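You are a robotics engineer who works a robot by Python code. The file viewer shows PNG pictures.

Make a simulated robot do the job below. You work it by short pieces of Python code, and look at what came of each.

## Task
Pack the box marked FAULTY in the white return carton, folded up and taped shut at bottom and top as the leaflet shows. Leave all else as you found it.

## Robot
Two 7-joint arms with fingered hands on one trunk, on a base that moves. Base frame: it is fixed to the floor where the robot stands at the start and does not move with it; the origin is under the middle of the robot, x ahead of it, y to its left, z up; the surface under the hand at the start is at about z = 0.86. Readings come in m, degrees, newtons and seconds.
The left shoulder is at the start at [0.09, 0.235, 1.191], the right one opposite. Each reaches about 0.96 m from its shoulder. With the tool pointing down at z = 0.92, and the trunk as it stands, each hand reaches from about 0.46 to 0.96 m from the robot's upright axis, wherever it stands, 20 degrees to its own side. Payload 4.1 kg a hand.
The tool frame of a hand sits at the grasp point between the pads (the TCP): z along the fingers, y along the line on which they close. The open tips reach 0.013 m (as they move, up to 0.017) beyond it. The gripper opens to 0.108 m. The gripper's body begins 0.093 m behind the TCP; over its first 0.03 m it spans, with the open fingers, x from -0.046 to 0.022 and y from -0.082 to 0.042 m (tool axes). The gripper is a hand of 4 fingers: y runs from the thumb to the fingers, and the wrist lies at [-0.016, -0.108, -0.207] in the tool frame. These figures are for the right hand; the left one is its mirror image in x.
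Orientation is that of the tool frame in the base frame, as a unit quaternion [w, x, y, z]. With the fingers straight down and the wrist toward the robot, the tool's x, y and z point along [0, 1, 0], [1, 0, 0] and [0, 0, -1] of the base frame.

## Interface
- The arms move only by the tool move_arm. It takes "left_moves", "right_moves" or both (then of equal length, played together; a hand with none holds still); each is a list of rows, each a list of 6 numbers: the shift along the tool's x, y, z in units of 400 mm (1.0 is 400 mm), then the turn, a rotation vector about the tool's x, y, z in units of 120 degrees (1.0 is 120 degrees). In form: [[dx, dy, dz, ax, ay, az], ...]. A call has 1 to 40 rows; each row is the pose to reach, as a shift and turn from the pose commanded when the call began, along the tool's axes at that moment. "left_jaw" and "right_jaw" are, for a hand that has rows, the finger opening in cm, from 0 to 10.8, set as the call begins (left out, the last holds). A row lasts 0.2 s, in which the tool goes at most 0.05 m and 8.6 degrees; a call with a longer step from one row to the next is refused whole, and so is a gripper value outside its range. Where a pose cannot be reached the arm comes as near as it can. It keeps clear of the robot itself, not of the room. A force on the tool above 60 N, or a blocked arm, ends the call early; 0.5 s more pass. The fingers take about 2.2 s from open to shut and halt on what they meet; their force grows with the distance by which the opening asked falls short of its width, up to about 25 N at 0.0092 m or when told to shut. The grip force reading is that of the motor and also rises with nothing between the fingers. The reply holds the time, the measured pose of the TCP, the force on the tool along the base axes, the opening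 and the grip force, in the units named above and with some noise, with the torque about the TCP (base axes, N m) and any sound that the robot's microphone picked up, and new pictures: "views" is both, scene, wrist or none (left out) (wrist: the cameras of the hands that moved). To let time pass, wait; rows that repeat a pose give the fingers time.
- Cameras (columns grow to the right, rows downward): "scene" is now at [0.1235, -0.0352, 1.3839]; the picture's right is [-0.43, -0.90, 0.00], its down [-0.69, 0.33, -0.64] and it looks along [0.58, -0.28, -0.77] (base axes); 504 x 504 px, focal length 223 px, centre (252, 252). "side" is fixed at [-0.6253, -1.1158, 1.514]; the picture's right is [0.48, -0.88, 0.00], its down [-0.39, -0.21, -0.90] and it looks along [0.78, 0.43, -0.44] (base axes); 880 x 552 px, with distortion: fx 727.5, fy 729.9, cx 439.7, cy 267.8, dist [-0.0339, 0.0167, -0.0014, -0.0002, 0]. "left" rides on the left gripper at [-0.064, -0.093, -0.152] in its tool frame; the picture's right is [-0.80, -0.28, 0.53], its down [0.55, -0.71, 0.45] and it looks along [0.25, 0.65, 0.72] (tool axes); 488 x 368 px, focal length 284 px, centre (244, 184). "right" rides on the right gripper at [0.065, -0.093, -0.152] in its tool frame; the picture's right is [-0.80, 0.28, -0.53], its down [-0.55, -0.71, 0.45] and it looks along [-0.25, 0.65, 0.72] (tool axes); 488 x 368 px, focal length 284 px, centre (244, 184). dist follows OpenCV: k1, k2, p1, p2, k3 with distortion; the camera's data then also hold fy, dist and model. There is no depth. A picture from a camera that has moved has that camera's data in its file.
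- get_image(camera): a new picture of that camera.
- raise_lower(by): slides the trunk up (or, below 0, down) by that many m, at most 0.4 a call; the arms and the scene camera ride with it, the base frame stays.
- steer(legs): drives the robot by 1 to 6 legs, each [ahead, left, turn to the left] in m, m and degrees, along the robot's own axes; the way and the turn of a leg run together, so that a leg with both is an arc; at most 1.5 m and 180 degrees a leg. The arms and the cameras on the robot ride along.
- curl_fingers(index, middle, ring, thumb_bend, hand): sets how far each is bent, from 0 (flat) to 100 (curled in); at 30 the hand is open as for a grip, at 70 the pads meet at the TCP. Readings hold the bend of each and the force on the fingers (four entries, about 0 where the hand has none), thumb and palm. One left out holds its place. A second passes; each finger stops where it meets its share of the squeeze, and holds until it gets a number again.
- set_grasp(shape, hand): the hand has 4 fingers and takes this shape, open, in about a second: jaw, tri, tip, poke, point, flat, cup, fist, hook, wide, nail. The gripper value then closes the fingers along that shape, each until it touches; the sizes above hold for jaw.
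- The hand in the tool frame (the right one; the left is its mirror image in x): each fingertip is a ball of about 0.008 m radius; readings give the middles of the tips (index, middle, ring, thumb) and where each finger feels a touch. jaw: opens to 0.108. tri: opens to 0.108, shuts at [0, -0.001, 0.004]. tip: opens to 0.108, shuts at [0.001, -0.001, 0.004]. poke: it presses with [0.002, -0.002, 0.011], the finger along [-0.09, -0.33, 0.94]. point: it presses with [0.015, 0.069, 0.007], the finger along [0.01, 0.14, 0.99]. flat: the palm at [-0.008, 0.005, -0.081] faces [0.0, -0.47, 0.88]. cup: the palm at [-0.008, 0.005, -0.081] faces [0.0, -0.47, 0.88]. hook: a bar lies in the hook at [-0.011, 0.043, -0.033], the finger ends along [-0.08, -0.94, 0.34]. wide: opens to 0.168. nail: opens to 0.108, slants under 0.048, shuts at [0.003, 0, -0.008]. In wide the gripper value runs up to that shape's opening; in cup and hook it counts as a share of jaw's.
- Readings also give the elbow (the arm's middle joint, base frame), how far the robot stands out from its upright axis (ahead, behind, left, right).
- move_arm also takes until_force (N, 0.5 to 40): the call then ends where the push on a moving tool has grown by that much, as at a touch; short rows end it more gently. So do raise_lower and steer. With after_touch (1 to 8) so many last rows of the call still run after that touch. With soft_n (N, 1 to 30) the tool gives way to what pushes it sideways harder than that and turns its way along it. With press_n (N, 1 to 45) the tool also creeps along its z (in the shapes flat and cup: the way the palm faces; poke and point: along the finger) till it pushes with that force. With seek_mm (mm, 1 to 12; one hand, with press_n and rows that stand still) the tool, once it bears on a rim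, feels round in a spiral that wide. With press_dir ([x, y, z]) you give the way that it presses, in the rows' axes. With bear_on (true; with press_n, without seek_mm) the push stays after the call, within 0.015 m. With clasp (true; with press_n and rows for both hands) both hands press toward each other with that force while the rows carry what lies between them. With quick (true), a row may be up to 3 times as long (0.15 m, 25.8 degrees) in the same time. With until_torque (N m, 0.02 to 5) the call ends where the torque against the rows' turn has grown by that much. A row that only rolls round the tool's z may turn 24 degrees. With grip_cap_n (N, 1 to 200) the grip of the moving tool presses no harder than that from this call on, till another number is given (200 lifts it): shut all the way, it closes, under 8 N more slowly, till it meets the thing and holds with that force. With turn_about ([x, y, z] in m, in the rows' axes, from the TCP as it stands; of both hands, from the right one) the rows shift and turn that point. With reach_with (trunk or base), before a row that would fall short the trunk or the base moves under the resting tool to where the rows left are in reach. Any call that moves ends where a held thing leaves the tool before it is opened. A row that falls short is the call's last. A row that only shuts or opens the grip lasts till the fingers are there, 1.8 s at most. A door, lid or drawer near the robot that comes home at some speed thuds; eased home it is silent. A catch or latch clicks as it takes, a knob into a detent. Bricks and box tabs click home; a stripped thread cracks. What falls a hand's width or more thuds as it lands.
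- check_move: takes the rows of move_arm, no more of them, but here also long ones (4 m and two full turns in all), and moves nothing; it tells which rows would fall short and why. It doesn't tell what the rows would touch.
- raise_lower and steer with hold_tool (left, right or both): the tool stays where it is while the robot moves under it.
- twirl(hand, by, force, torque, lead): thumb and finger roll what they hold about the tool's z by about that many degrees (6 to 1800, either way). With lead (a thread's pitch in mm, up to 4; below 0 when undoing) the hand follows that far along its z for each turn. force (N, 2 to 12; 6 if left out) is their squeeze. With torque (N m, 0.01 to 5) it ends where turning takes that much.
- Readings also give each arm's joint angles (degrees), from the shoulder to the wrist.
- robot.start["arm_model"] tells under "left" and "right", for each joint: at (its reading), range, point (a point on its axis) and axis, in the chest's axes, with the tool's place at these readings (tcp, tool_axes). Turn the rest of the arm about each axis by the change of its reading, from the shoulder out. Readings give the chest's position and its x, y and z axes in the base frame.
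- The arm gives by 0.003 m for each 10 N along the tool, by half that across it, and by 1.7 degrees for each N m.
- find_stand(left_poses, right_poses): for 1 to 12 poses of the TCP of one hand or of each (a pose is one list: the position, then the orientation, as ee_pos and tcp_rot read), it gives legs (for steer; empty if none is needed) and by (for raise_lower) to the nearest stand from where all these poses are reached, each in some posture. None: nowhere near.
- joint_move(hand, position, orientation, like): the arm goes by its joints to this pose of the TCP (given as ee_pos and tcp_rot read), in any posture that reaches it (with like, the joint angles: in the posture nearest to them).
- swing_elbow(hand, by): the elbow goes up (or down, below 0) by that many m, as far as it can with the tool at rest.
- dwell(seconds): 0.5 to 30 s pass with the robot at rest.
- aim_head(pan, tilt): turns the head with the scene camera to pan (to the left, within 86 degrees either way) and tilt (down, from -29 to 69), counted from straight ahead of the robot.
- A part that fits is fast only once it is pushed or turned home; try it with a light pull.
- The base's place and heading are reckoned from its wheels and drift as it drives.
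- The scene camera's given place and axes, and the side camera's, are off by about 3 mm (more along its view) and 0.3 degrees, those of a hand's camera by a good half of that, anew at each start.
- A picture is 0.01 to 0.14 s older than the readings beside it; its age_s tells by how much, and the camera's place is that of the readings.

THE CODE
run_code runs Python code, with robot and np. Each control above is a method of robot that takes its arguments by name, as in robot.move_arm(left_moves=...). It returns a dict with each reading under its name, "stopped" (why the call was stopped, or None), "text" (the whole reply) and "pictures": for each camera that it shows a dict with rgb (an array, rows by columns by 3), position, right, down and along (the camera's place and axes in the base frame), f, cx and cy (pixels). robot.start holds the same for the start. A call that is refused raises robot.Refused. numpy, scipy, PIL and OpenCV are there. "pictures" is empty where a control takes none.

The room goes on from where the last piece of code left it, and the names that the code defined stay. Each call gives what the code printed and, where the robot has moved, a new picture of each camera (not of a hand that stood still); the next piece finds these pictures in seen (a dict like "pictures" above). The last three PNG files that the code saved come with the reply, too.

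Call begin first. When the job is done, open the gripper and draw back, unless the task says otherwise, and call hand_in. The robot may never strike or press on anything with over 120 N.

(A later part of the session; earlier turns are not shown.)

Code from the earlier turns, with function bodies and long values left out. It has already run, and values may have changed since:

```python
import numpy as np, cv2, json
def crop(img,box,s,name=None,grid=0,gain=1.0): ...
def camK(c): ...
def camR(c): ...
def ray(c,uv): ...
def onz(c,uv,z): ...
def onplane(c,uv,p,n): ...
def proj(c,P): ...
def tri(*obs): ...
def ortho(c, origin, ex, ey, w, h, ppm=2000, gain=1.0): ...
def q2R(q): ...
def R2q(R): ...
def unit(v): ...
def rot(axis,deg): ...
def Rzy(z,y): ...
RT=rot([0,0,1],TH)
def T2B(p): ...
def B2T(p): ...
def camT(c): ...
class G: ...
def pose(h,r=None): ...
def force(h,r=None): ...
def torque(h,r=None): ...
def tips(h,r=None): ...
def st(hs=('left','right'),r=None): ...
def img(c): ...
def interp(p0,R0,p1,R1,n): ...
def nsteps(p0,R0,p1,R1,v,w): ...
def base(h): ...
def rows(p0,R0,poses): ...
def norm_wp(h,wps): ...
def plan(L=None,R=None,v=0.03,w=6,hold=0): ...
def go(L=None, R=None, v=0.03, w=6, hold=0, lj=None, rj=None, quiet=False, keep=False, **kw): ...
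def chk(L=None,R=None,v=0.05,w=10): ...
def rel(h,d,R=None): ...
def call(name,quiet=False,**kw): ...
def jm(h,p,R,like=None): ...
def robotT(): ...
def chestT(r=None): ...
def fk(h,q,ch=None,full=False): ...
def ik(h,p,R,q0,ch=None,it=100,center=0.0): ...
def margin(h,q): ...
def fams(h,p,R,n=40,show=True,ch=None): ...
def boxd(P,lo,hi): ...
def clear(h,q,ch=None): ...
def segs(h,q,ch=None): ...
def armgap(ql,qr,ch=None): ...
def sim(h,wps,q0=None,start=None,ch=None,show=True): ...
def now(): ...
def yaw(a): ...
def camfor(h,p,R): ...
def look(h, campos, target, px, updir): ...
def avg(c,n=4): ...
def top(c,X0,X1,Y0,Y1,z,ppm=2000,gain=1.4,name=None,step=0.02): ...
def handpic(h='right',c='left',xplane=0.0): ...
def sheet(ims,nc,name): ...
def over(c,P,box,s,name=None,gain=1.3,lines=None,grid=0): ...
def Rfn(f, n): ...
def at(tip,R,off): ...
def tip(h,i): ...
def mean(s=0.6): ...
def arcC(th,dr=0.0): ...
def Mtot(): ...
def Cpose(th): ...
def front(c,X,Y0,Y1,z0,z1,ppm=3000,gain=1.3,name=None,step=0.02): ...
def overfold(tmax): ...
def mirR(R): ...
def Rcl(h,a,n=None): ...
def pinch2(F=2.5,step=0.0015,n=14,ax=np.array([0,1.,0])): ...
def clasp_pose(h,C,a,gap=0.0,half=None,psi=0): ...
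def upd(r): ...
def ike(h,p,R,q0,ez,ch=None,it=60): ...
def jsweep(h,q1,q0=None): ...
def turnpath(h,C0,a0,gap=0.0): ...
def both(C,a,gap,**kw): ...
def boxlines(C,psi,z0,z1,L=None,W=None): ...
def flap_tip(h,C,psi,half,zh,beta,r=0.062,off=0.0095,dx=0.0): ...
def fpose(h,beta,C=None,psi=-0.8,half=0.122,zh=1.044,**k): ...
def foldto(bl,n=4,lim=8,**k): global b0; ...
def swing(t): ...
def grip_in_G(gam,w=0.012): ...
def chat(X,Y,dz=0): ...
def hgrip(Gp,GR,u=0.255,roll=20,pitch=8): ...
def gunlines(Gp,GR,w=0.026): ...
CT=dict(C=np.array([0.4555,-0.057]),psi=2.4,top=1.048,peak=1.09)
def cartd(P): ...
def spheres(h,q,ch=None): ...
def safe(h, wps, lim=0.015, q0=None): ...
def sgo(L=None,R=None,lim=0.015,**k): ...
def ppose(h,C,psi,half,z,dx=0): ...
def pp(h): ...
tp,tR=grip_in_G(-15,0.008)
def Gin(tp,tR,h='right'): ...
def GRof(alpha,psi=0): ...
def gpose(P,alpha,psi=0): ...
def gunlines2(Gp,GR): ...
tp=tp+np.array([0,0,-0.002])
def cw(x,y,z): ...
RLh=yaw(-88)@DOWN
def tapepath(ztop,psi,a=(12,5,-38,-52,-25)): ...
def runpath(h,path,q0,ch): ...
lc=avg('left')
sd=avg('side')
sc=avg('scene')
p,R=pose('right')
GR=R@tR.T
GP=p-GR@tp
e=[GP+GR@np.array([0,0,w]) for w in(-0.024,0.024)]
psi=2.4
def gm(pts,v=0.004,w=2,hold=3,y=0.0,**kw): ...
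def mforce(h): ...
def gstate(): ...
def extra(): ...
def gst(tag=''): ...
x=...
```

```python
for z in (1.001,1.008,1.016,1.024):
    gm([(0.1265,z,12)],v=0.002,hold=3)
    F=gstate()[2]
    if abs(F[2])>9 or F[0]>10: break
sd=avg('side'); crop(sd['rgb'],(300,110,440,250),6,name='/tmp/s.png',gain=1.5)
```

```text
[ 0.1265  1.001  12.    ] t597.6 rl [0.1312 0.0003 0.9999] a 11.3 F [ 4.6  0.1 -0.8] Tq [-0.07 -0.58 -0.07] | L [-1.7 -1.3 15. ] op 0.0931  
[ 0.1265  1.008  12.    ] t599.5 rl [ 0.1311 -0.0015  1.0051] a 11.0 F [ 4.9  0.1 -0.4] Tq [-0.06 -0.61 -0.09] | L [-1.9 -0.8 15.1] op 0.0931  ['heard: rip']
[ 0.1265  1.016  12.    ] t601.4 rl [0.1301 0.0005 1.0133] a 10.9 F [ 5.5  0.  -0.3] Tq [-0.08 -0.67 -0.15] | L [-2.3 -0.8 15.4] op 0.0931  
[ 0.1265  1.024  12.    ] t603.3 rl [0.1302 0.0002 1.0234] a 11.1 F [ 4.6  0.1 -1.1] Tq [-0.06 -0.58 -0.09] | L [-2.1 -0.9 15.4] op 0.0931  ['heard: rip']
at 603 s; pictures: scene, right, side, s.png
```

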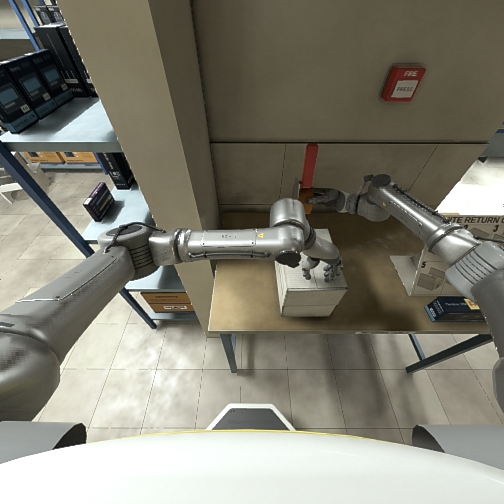

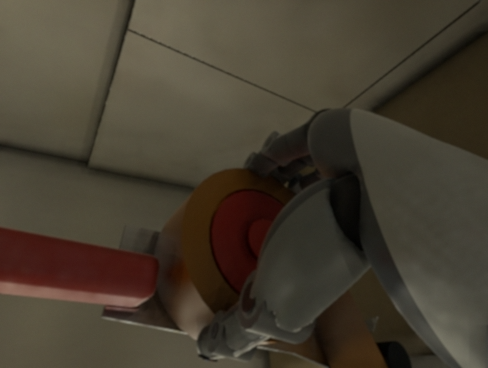

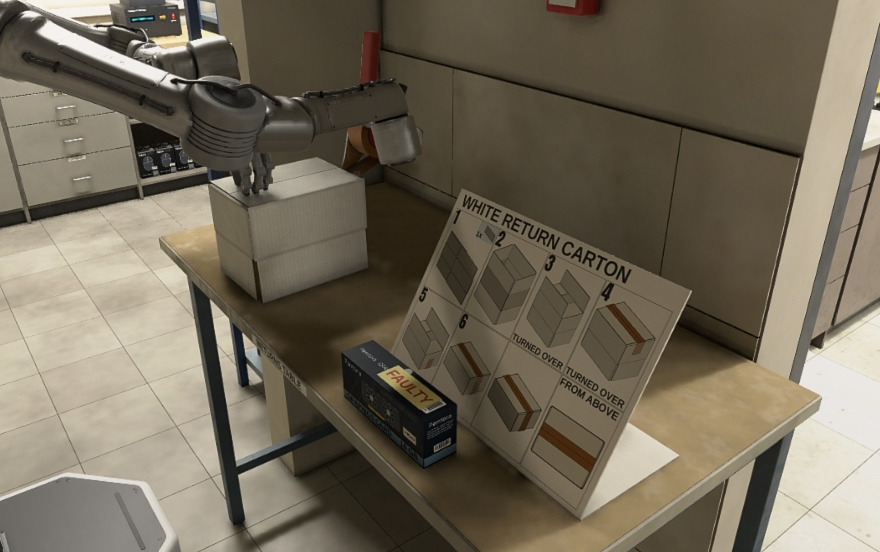

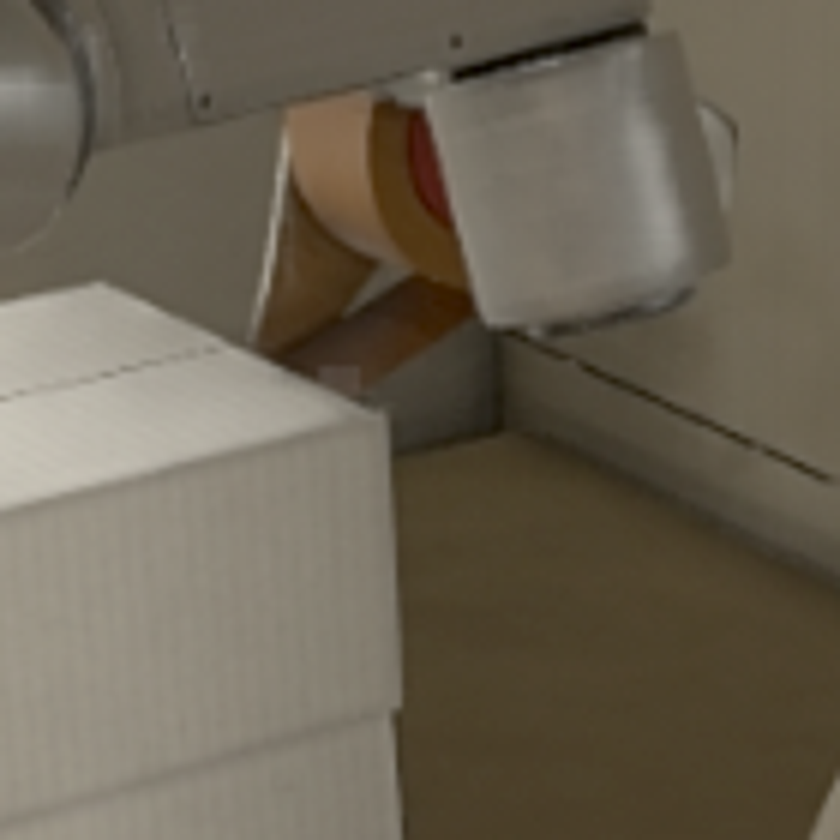

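```python
for x,z,a in [(0.1265,1.033,12),(0.1265,1.041,12),(0.1255,1.047,11.5),(0.1225,1.052,11),(0.118,1.0555,10.5),(0.112,1.057,10),(0.104,1.0575,9)]:
    gm([(x,z,a)],v=0.002,hold=3)
    F=gstate()[2]
    if np.linalg.norm(F)>11: break
sd=avg('side'); crop(sd['rgb'],(280,90,420,230),6,name='/tmp/s.png',gain=1.5)
```

```text
[ 0.1265  1.033  12.    ] t605.4 rl [ 0.1293 -0.0011  1.0307] a 11.2 F [ 4.8 -0.  -1. ] Tq [-0.02 -0.57 -0.09] | L [-2.3 -1.1 15.4] op 0.0931  
[ 0.1265  1.041  12.    ] t607.3 rl [ 0.1304 -0.0016  1.0394] a 11.3 F [ 3.9 -0.  -0.8] Tq [-0.04 -0.52 -0.1 ] | L [-2.2 -1.1 15. ] op 0.0931  ['heard: rip']
[ 0.1255  1.047  11.5   ] t609.2 rl [ 0.1311 -0.0003  1.0443] a 10.7 F [ 6.4 -0.2 -1. ] Tq [-0.05 -0.74 -0.13] | L [-4.4 -0.9 15.5] op 0.0931  
[ 0.1225  1.052  11.    ] t611.1 rl [0.1299 0.0001 1.0486] a 9.8 F [ 7.2  0.3 -0.8] Tq [-0.04 -0.87 -0.17] | L [-5.  -0.6 15.8] op 0.093  
[ 0.118   1.0555 10.5   ] t613.0 rl [ 0.1263 -0.0001  1.0518] a 8.8 F [ 9.2 -0.2  0.4] Tq [-0.07 -1.07 -0.15] | L [-6.2 -0.8 16. ] op 0.0936  
[ 0.112  1.057 10.   ] t614.9 rl [0.1208 0.0005 1.0556] a 7.9 F [12.  -0.3  1.4] Tq [-0.04 -1.24 -0.22] | L [-6.9 -0.7 17. ] op 0.0931
at 615 s; pictures: scene, right, side, s.png
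```

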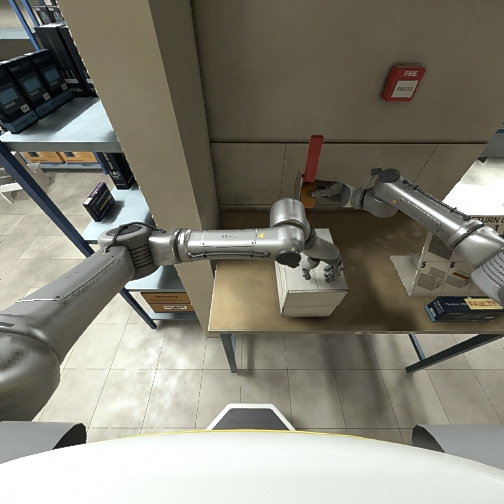

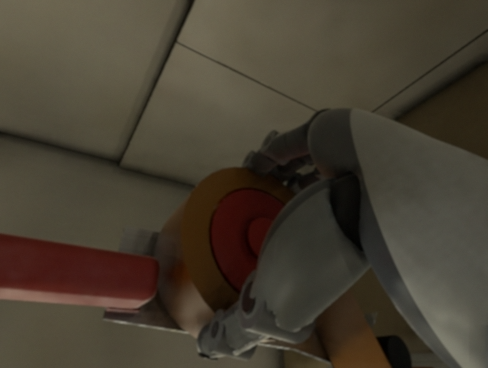

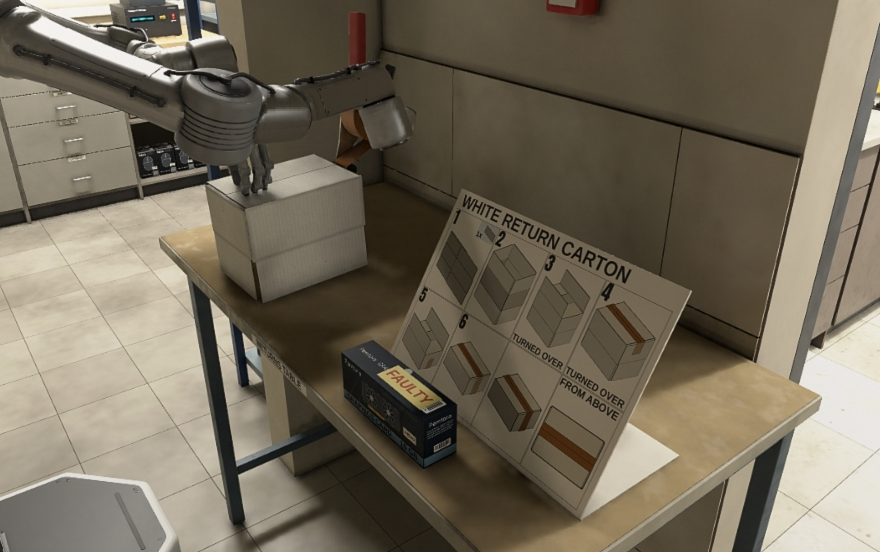

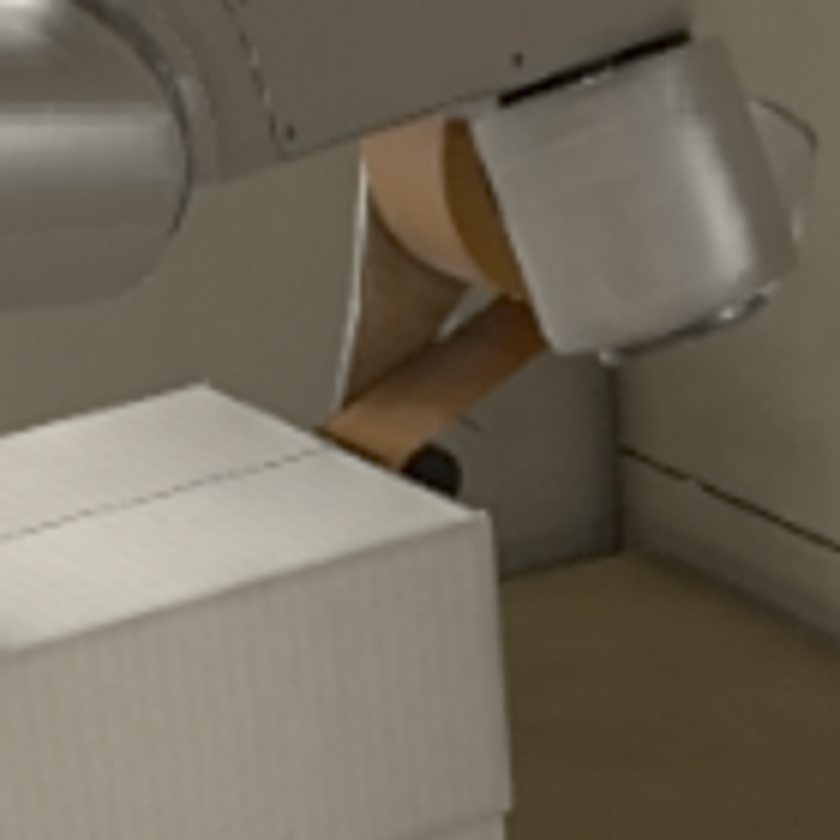

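```python
for x,z,a in [(0.119,1.058,10),(0.125,1.059,10),(0.124,1.063,10)]:
    gm([(x,z,a)],v=0.002,hold=3)
sd=avg('side'); crop(sd['rgb'],(280,90,420,230),6,name='/tmp/s.png',gain=1.5)
print(pose('left')[0],tips('left')[:,2])
```

```text
[ 0.119  1.058 10.   ] t616.8 rl [ 0.1225 -0.0005  1.0568] a 9.1 F [ 5.8  0.1 -0.5] Tq [-0.01 -0.72 -0.15] | L [-3.4 -1.2 16.1] op 0.0929  
[ 0.125  1.059 10.   ] t618.7 rl [0.1275 0.0012 1.0583] a 9.9 F [ 2.5 -0.2  0.3] Tq [ 0.01 -0.27 -0.06] | L [ 1.  -1.4 15.3] op 0.0932  
[ 0.124  1.063 10.   ] t620.4 rl [ 0.1246 -0.0006  1.0625] a 10.5 F [-0.   0.3 -0.2] Tq [ 0.02 -0.02  0.03] | L [ 2.4 -1.7 14.7] op 0.0932  
[ 0.3574 -0.0437  1.0615] [1.0582 1.0583 1.061  1.0591]
at 620 s; pictures: scene, right, left, side, s.png
```

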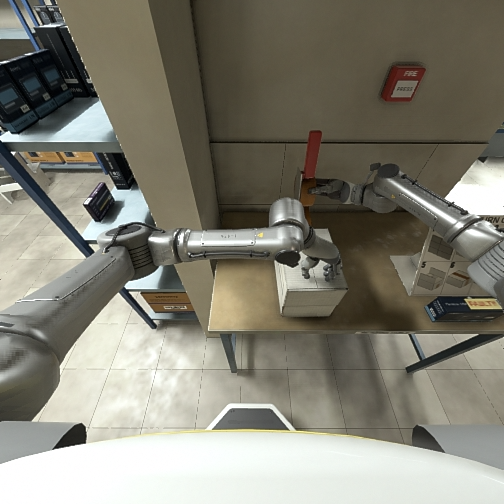

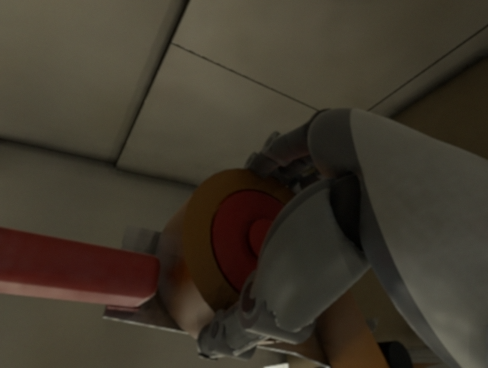

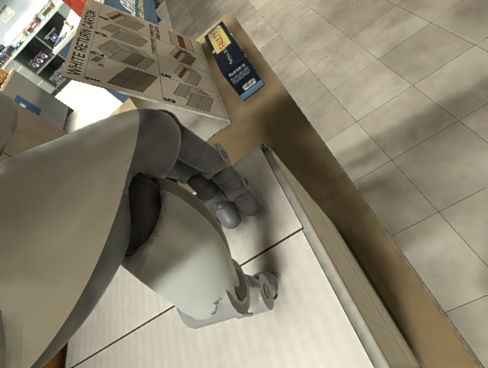

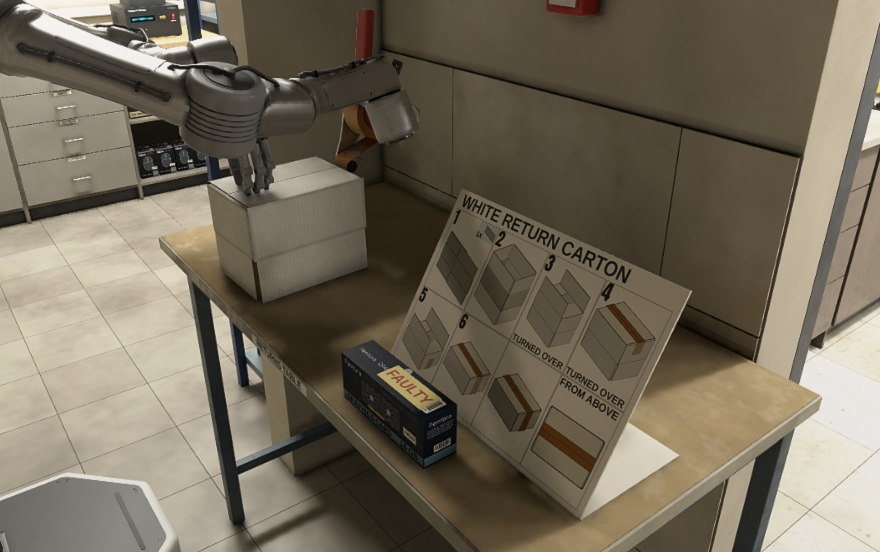

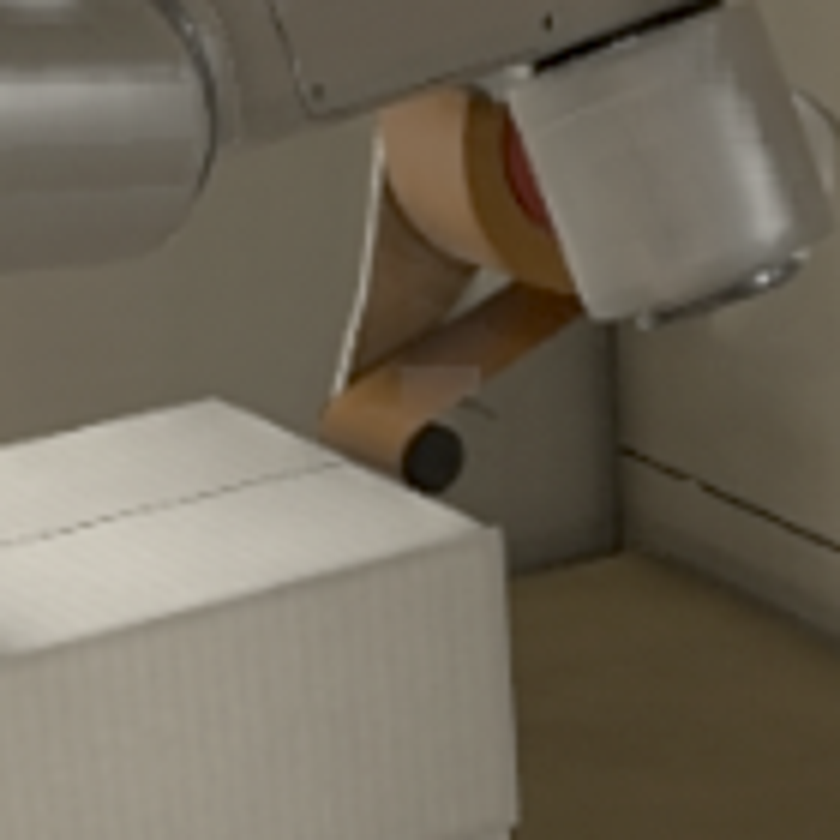

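```python
gm([(0.117,1.0635,9.5)],v=0.002,hold=3)
gm([(0.110,1.0635,9)],v=0.002,hold=3)
z=1.0635
while z>1.048:
    z-=0.002
    gm([(0.110,z,9)],v=0.002,hold=4)
    if gstate()[2][2]>6: break
zt=z
sd=avg('side'); crop(sd['rgb'],(280,90,420,230),6,name='/tmp/s.png',gain=1.5)
```

```text
[0.117  1.0635 9.5   ] t622.3 rl [0.1202 0.0009 1.0635] a 9.3 F [ 5.3 -0.2  4. ] Tq [ 0.04 -0.28 -0.06] | L [ 2.5 -1.2 14.5] op 0.0932  ['heard: rip']
[0.11   1.0635 9.    ] t624.2 rl [ 0.1178 -0.0011  1.064 ] a 7.9 F [ 9.9 -0.7  6.8] Tq [-0.01 -0.72 -0.17] | L [ 0.7 -0.6 14.7] op 0.0932  
[0.11   1.0615 9.    ] t625.7 rl [ 0.1173 -0.0018  1.0627] a 7.8 F [11.7 -0.9  8.7] Tq [ 0.04 -0.73 -0.14] | L [ 2.  -0.3 14.5] op 0.0932
at 626 s; pictures: scene, right, side, s.png
```

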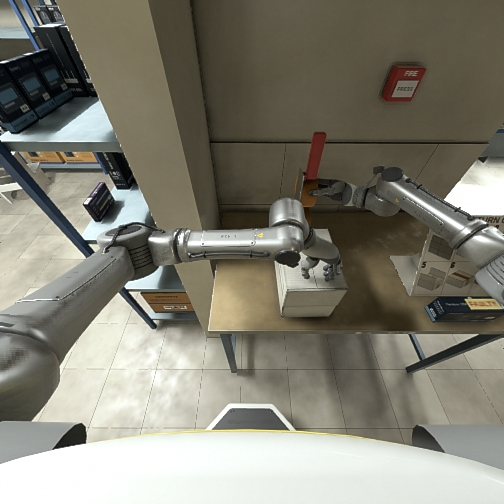

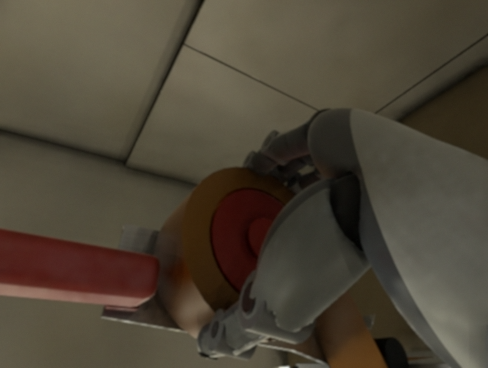

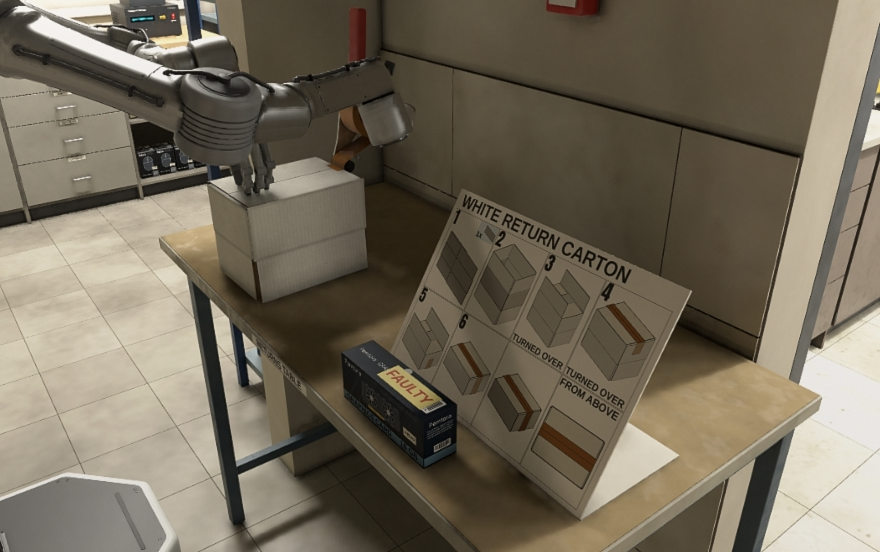

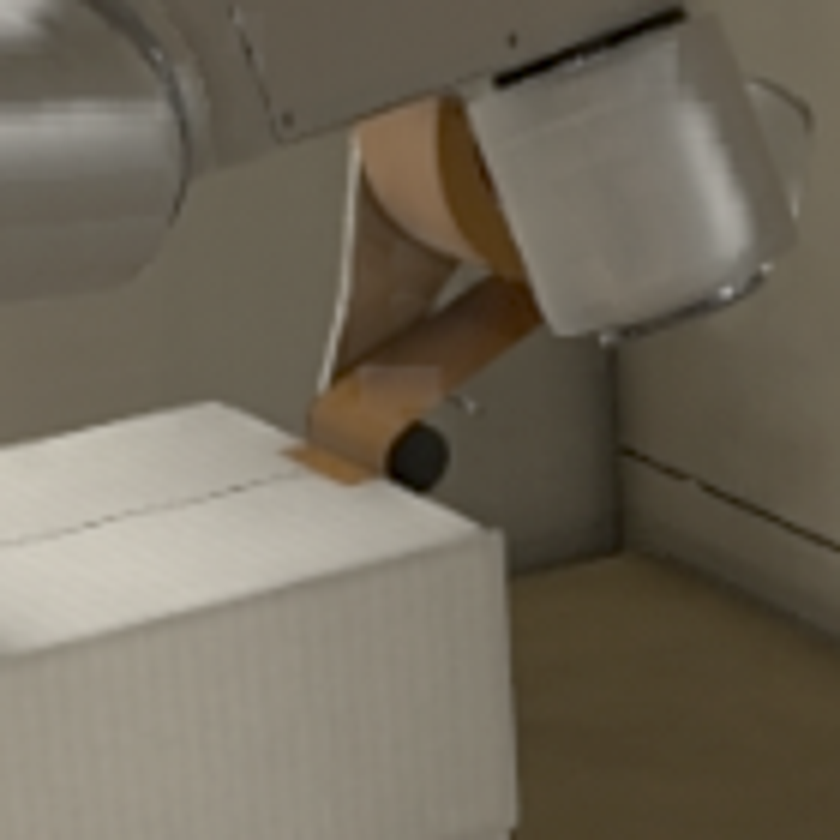

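```python
for x,z in [(0.113,1.0645),(0.112,1.067),(0.111,1.069)]:
    gm([(x,z,9)],v=0.002,hold=3)
    if gstate()[2][0]<3: break
sd=avg('side'); crop(sd['rgb'],(280,90,420,230),6,name='/tmp/s.png',gain=1.5)
```

```text
[0.113  1.0645 9.    ] t627.4 rl [ 0.1173 -0.0012  1.0645] a 8.2 F [ 7.1 -0.2  3.8] Tq [ 0.05 -0.54 -0.18] | L [ 0.1 -0.4 14.7] op 0.0932  
[0.112 1.067 9.   ] t628.9 rl [0.1126 0.     1.0671] a 9.6 F [0.3 0.2 3.4] Tq [ 0.    0.15 -0.02] | L [ 4.6 -1.1 13.6] op 0.0932
at 629 s; pictures: scene, side, s.png
```

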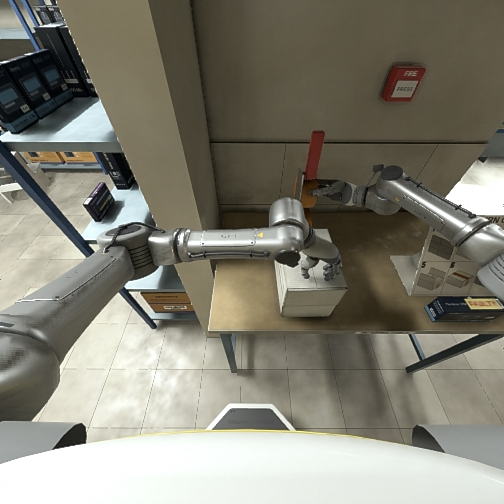

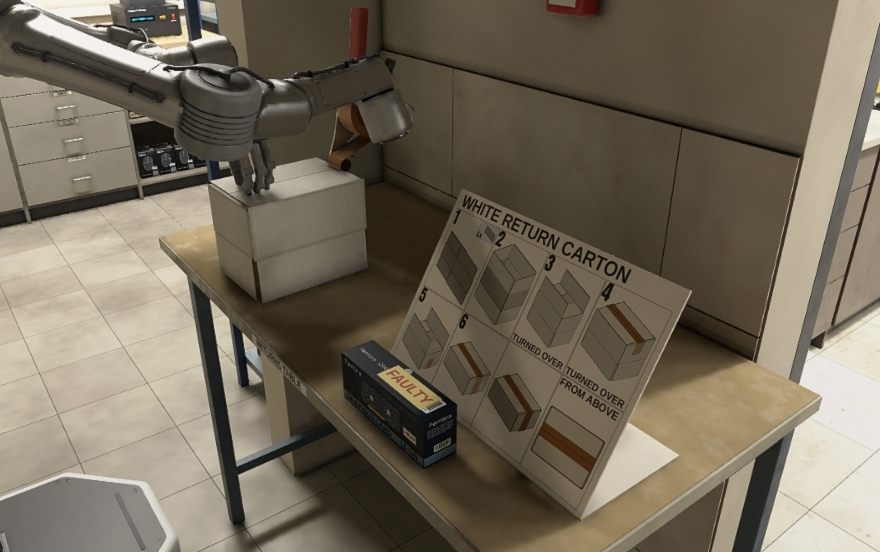

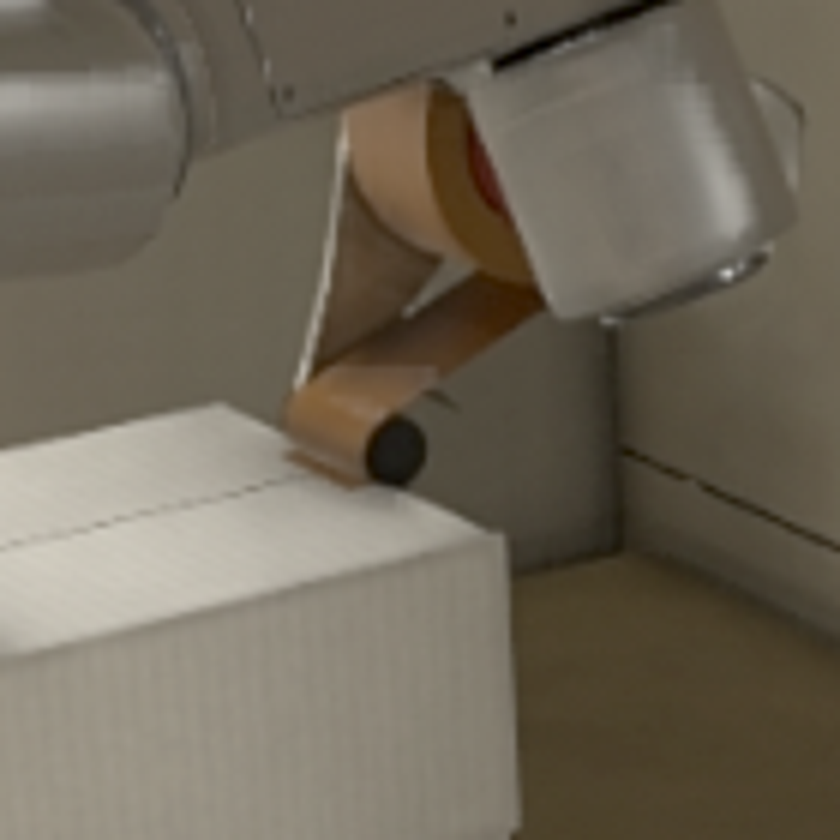

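```python
tp_old=tp.copy()
tp=tp_old-np.array([0.0042,-0.0056,0])
print(gpose(np.zeros(3),0,0)[0], tp)
p,R=G.cmd['right']; GR=R@tR.T; GP=p-GR@tp; c=yaw(psi).T@(GP-np.r_[CT['C'],0]); print('cmd roller',c)
zt=c[2]-0.0015
def seam(xs,als,Ft=7.0,k=2.2):
    global zt
    for x,a in zip(xs,als):
        gm([(x,zt,a)],v=0.003,w=1.5,hold=3)
        F=gstate()[2]
        if np.linalg.norm(F)>16 or G.last['stopped']: print('HALT'); return False
        zt+=np.clip((F[2]-Ft)/k,-1.5,2.5)*1e-3
    return True
seam([0.112,0.100,0.085,0.070],[9,8.5,8,7.5])
now()
sd=avg('side'); crop(sd['rgb'],(260,90,400,230),6,name='/tmp/s.png',gain=1.5)
```

```text
[ 0.0579 -0.009   0.1193] [0.0579 0.1193 0.009 ]
cmd roller [ 0.1153 -0.      1.0608]
[0.112  1.0593 9.    ] t630.4 rl [0.1131 0.0001 1.0599] a 10.0 F [ 0.5 -0.1  6.3] Tq [-0.02  0.35 -0.02] | L [ 4.5 -1.1 13.7] op 0.0932  
[0.1   1.059 8.5  ] t632.5 rl [0.1006 0.0009 1.0602] a 9.4 F [0.6 0.  7.2] Tq [-0.02  0.45 -0.03] | L [ 5.3 -1.5 13.7] op 0.0932  
[0.085  1.0591 8.    ] t634.8 rl [ 0.085  -0.0017  1.0604] a 8.8 F [0.9 0.  6.4] Tq [-0.03  0.34  0.  ] | L [ 4.2 -1.  13.7] op 0.0932  ['heard: rip']
[0.07   1.0588 7.5   ] t637.1 rl [ 0.0701 -0.0018  1.0606] a 8.5 F [0.5 0.  6.3] Tq [-0.02  0.38  0.01] | L [ 4.5 -0.8 13.5] op 0.0932  ['heard: rip']
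clear [('left', (0.038, 'carton', 'hand')), ('right', (0.066, 'carton', 'hand'))] gap 0.136
at 637 s; pictures: scene, right, side, s.png
```

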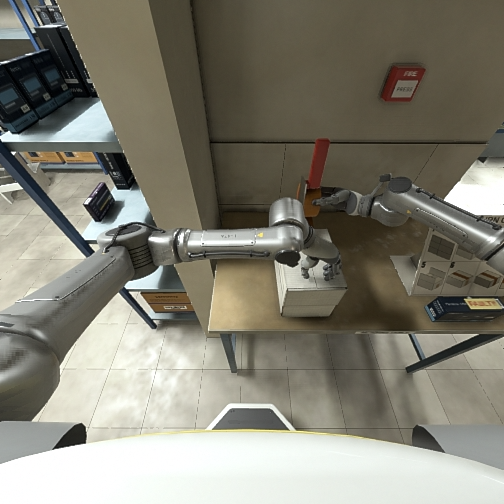

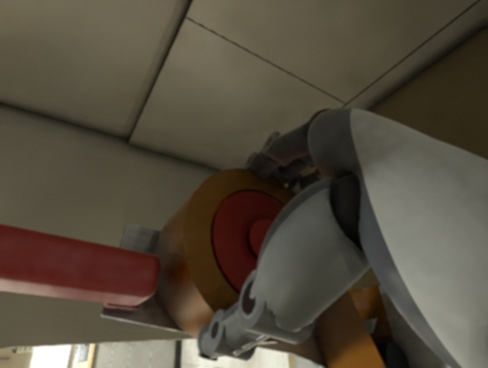

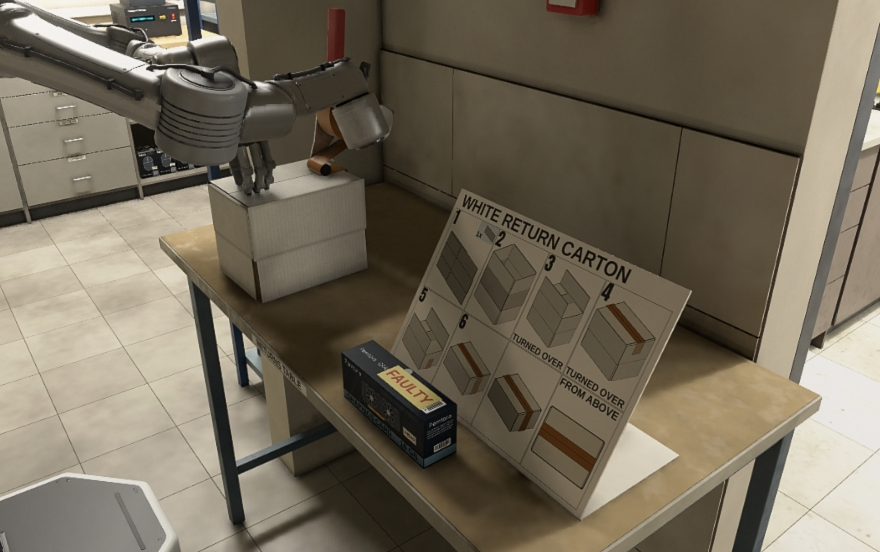

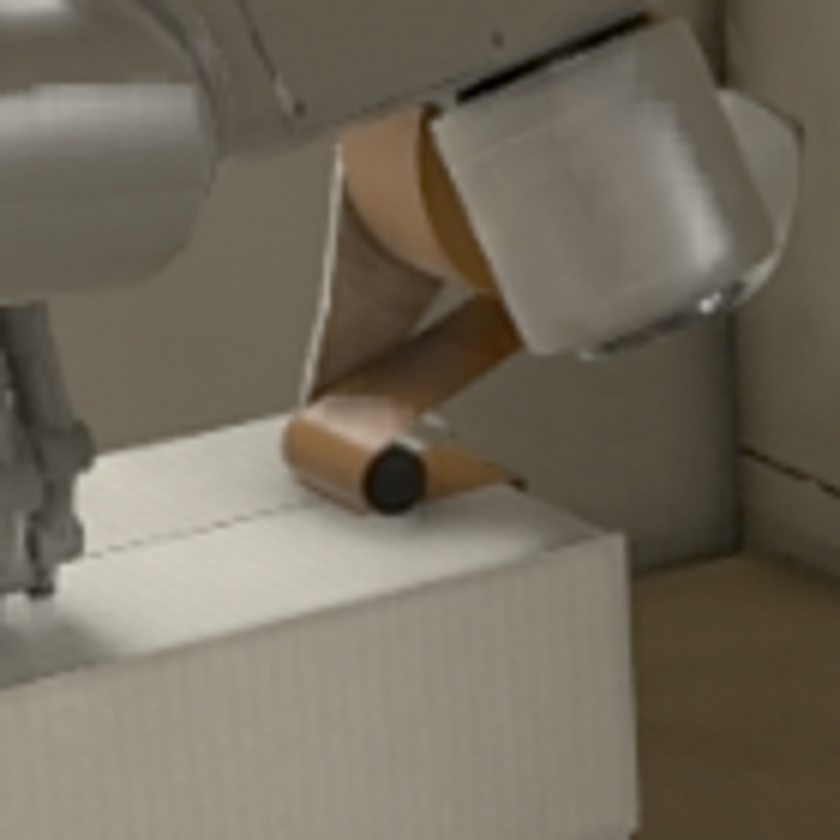

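```python
seam([0.055,0.040,0.025,0.010],[7,6.5,6,5.5],Ft=8.5)
now()
sd=avg('side'); crop(sd['rgb'],(250,90,390,230),6,name='/tmp/s.png',gain=1.5)
lc=avg('left'); top(lc,0.30,0.60,-0.16,0.08,1.048,ppm=3000,name='/tmp/t1.png',gain=1.0)
```

```text
[0.055  1.0585 7.    ] t639.4 rl [ 0.0549 -0.0003  1.06  ] a 7.9 F [ 0.7 -0.2  8.2] Tq [-0.04  0.43 -0.04] | L [ 4.5 -0.9 13.6] op 0.0932  ['heard: rip']
[0.04   1.0583 6.5   ] t641.7 rl [0.0402 0.0004 1.0602] a 7.7 F [ 1.  -0.1  8.2] Tq [-0.03  0.5   0.01] | L [ 4.2 -0.7 13.7] op 0.0932  
[0.025  1.0582 6.    ] t644.0 rl [ 0.0244 -0.0031  1.0595] a 6.9 F [0.4 0.4 6.2] Tq [-0.    0.39 -0.04] | L [ 4.2 -0.5 13.7] op 0.0932  ['heard: rip']
[0.01   1.0571 5.5   ] t646.3 rl [ 0.0086 -0.0018  1.0595] a 6.5 F [ 0.8 -0.4  9.5] Tq [-0.06  0.49  0.01] | L [ 4.4 -0.8 13.7] op 0.0932  ['heard: rip']
clear [('left', (0.037, 'carton', 'hand')), ('right', (0.065, 'carton', 'hand'))] gap 0.103
at 646 s; pictures: scene, right, side, s.png, t1.png
```

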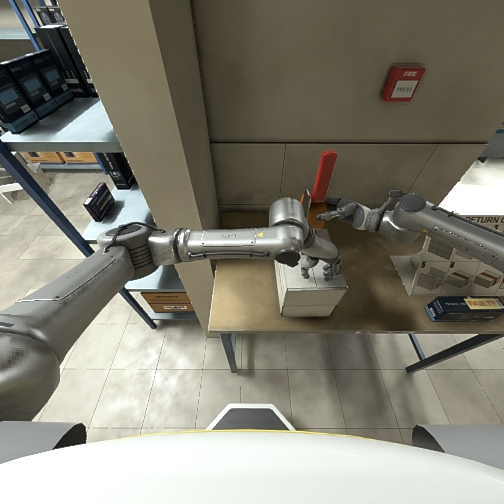

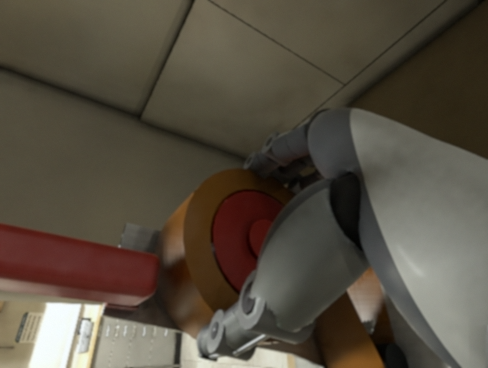

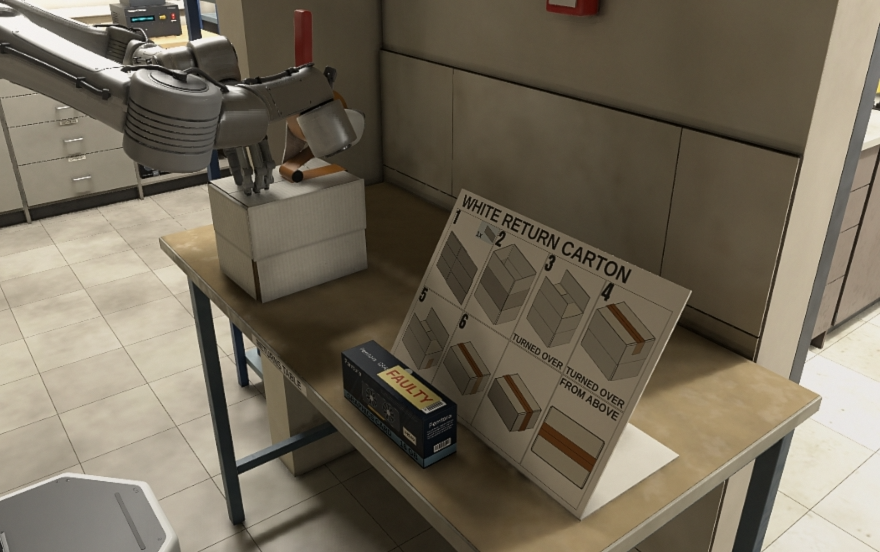

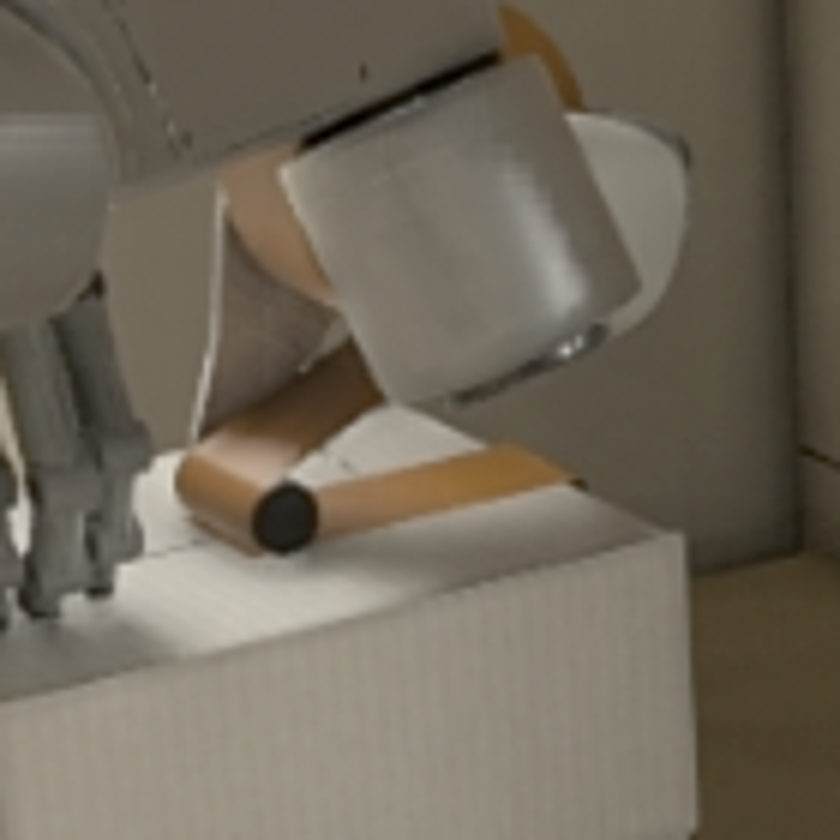

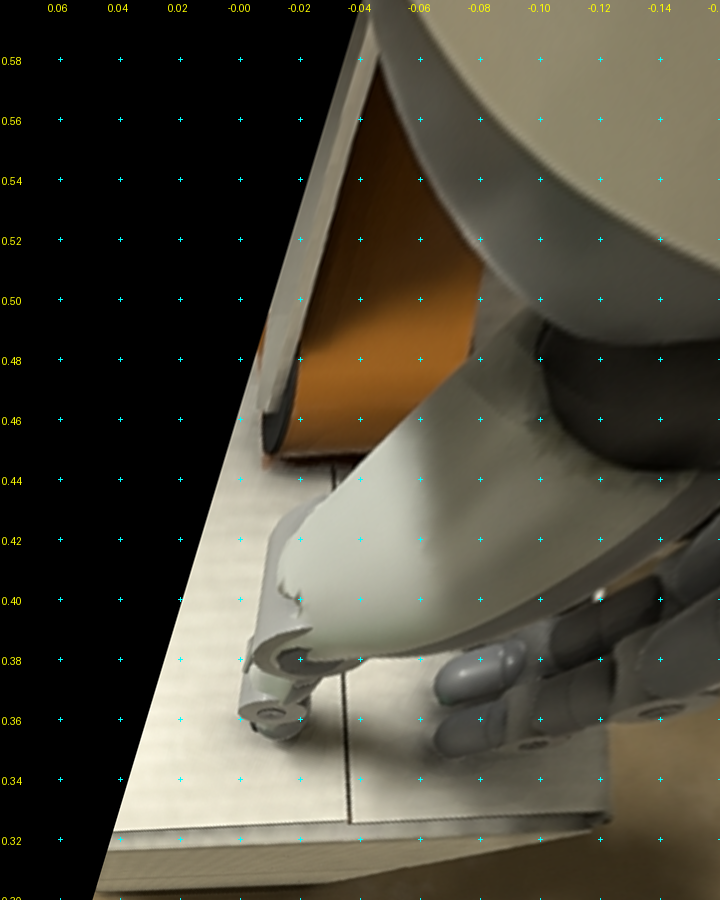

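```python
go(L=rel('left',[0,0,0.012]),v=0.002,keep=True,hold=2,quiet=True); gst('lifted')
print(pose('left')[0],G.last['left_finger forces'])
lc=avg('left'); top(lc,0.30,0.60,-0.16,0.08,1.048,ppm=3000,name='/tmp/t1.png',gain=1.0)
sd=avg('side'); crop(sd['rgb'],(190,110,400,320),4.5,name='/tmp/s.png',gain=1.3)
```

```text
lifted t648.4 rl [ 0.0084 -0.0022  1.0597] a 6.7 F [0.7 0.  9.6] Tq [-0.07  0.58 -0.01] | L [0.2 0.  0. ] op 0.0932  
[ 0.357  -0.041   1.0654] [0.0, 0.0, 0.0, 0.1, 0.1, 0.1]
at 648 s; pictures: scene, left, side, t1.png, s.png
```

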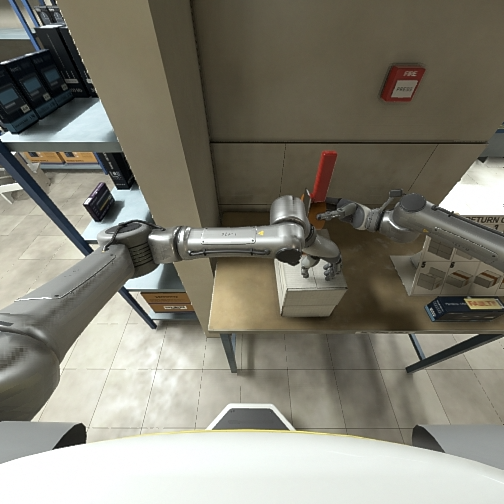

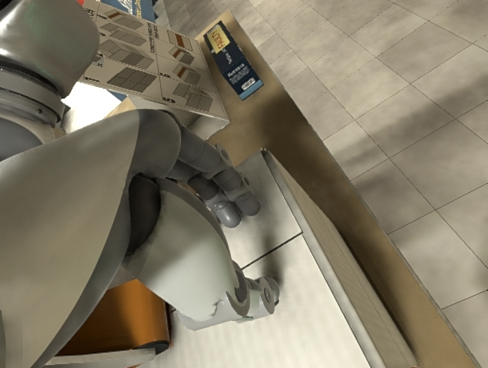

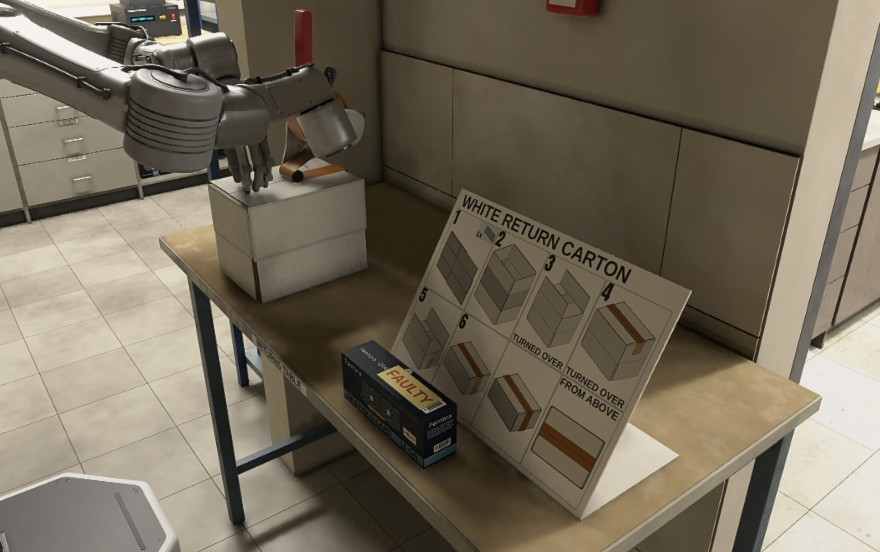

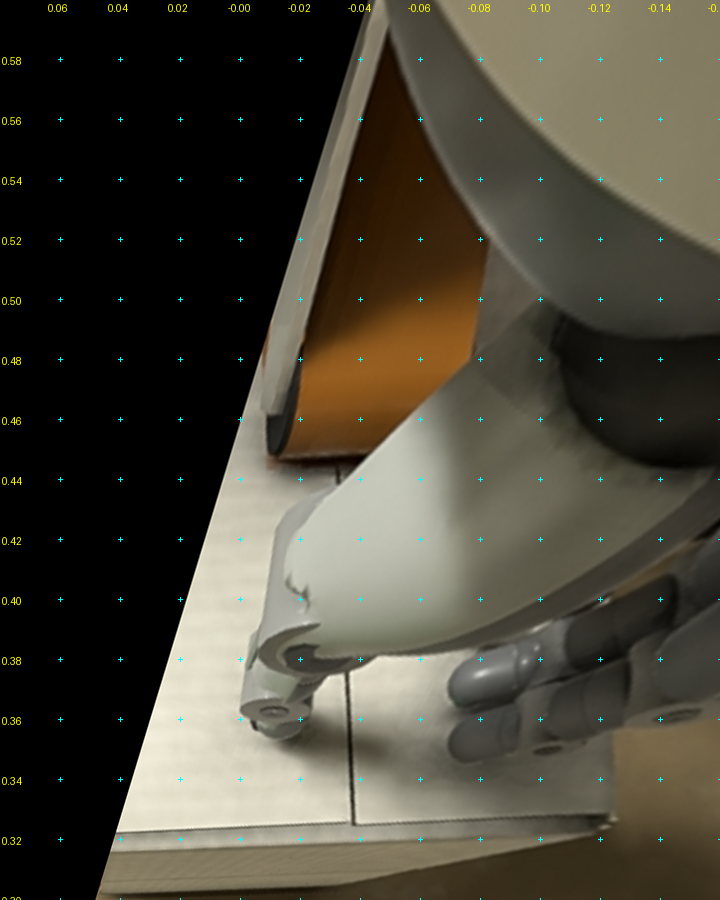

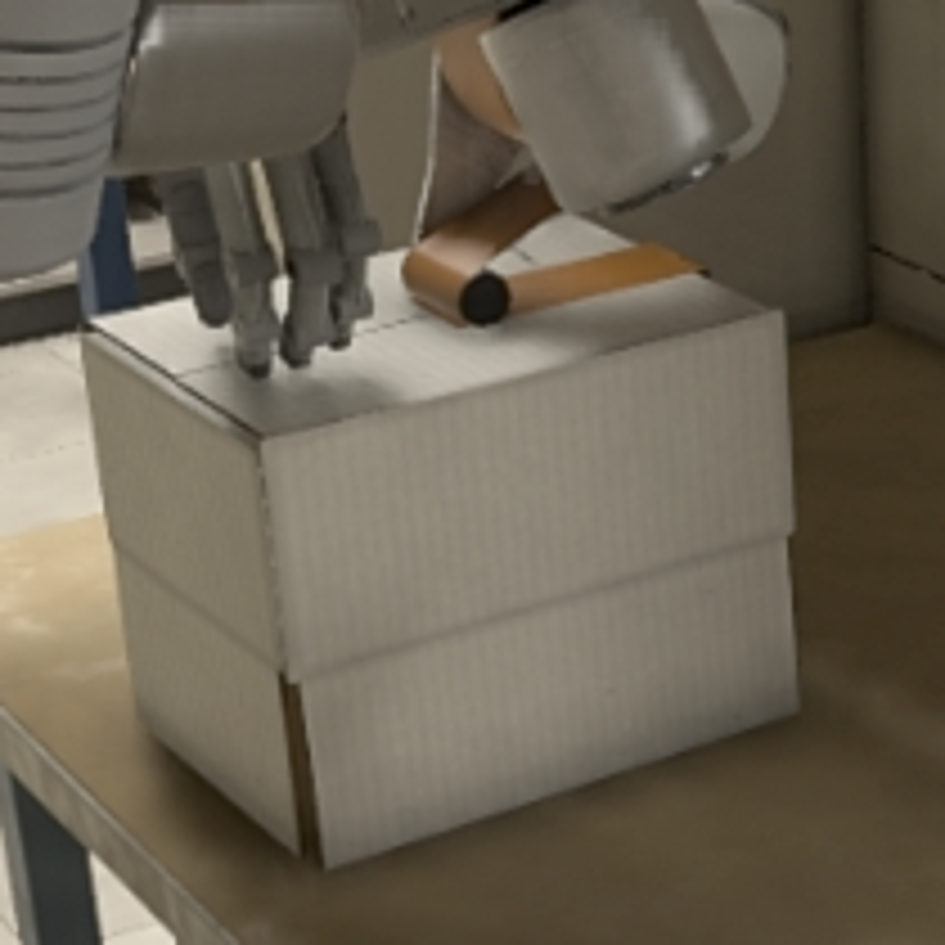

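```python
wp=[(cw(-0.088,0,1.085),RLh),(cw(-0.07,0.155,1.095),RLh)]
sim('left',wp)
go(L=wp,v=0.015,keep=True,quiet=True); gst('left away'); now()
CT['C']=np.array([0.4435,-0.034])
ok=seam([-0.005,-0.020,-0.035,-0.050],[2,-2,-6,-11],Ft=8.5)
now()
sc=avg('scene'); crop(sc['rgb'],(240,170,400,330),6,name='/tmp/c.png',gain=1.2)
```

```text
left q [ 64.  18. -69. 106.  62. -61.   8.] margin 38 err 0.0 clear (0.06, 'carton', 'hand') elb [0.3  0.4  1.25]
left q [ 59.  40. -65. 121.  71. -60.  -1.] margin 23 err 0.0 clear (0.063, 'carton', 'hand') elb [0.27 0.55 1.27]
left away t651.6 rl [ 0.0084 -0.0022  1.0595] a 6.7 F [ 1.3 -0.6  9.1] Tq [-0.04  0.6   0.02] | L [ 0.3  0.1 -0.5] op 0.0927  
clear [('left', (0.078, 'lwall', 'fore')), ('right', (0.065, 'carton', 'hand'))] gap 0.232
[-0.005   1.0576  2.    ] t654.3 rl [-0.0048  0.      1.0609] a 2.9 F [ 0.9 -0.4  8.2] Tq [-0.07  0.42  0.03] | L [0.  0.2 0. ] op 0.0927  ['heard: rip']
[-0.02    1.0575 -2.    ] t657.0 rl [-0.0192 -0.0002  1.06  ] a -1.3 F [ 1.2 -0.1 10. ] Tq [-0.06  0.4   0.02] | L [-0.2 -0.2 -0.1] op 0.0927  
[-0.035   1.0581 -6.    ] t659.7 rl [-0.0333  0.0008  1.0589] a -5.3 F [ 0.9 -0.   9.9] Tq [-0.03  0.31  0.05] | L [-0.2  0.   0.3] op 0.0927  ['heard: rip']
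[ -0.05     1.0587 -11.    ] t662.6 rl [-0.0503 -0.0021  1.0598] a -10.3 F [0.5 0.2 8.9] Tq [-0.    0.22  0.02] | L [-0.1  0.  -0.1] op 0.0927  ['heard: rip']
clear [('left', (0.077, 'lwall', 'fore')), ('right', (0.077, 'carton', 'hand'))] gap 0.202
at 663 s; pictures: scene, right, left, side, c.png
```

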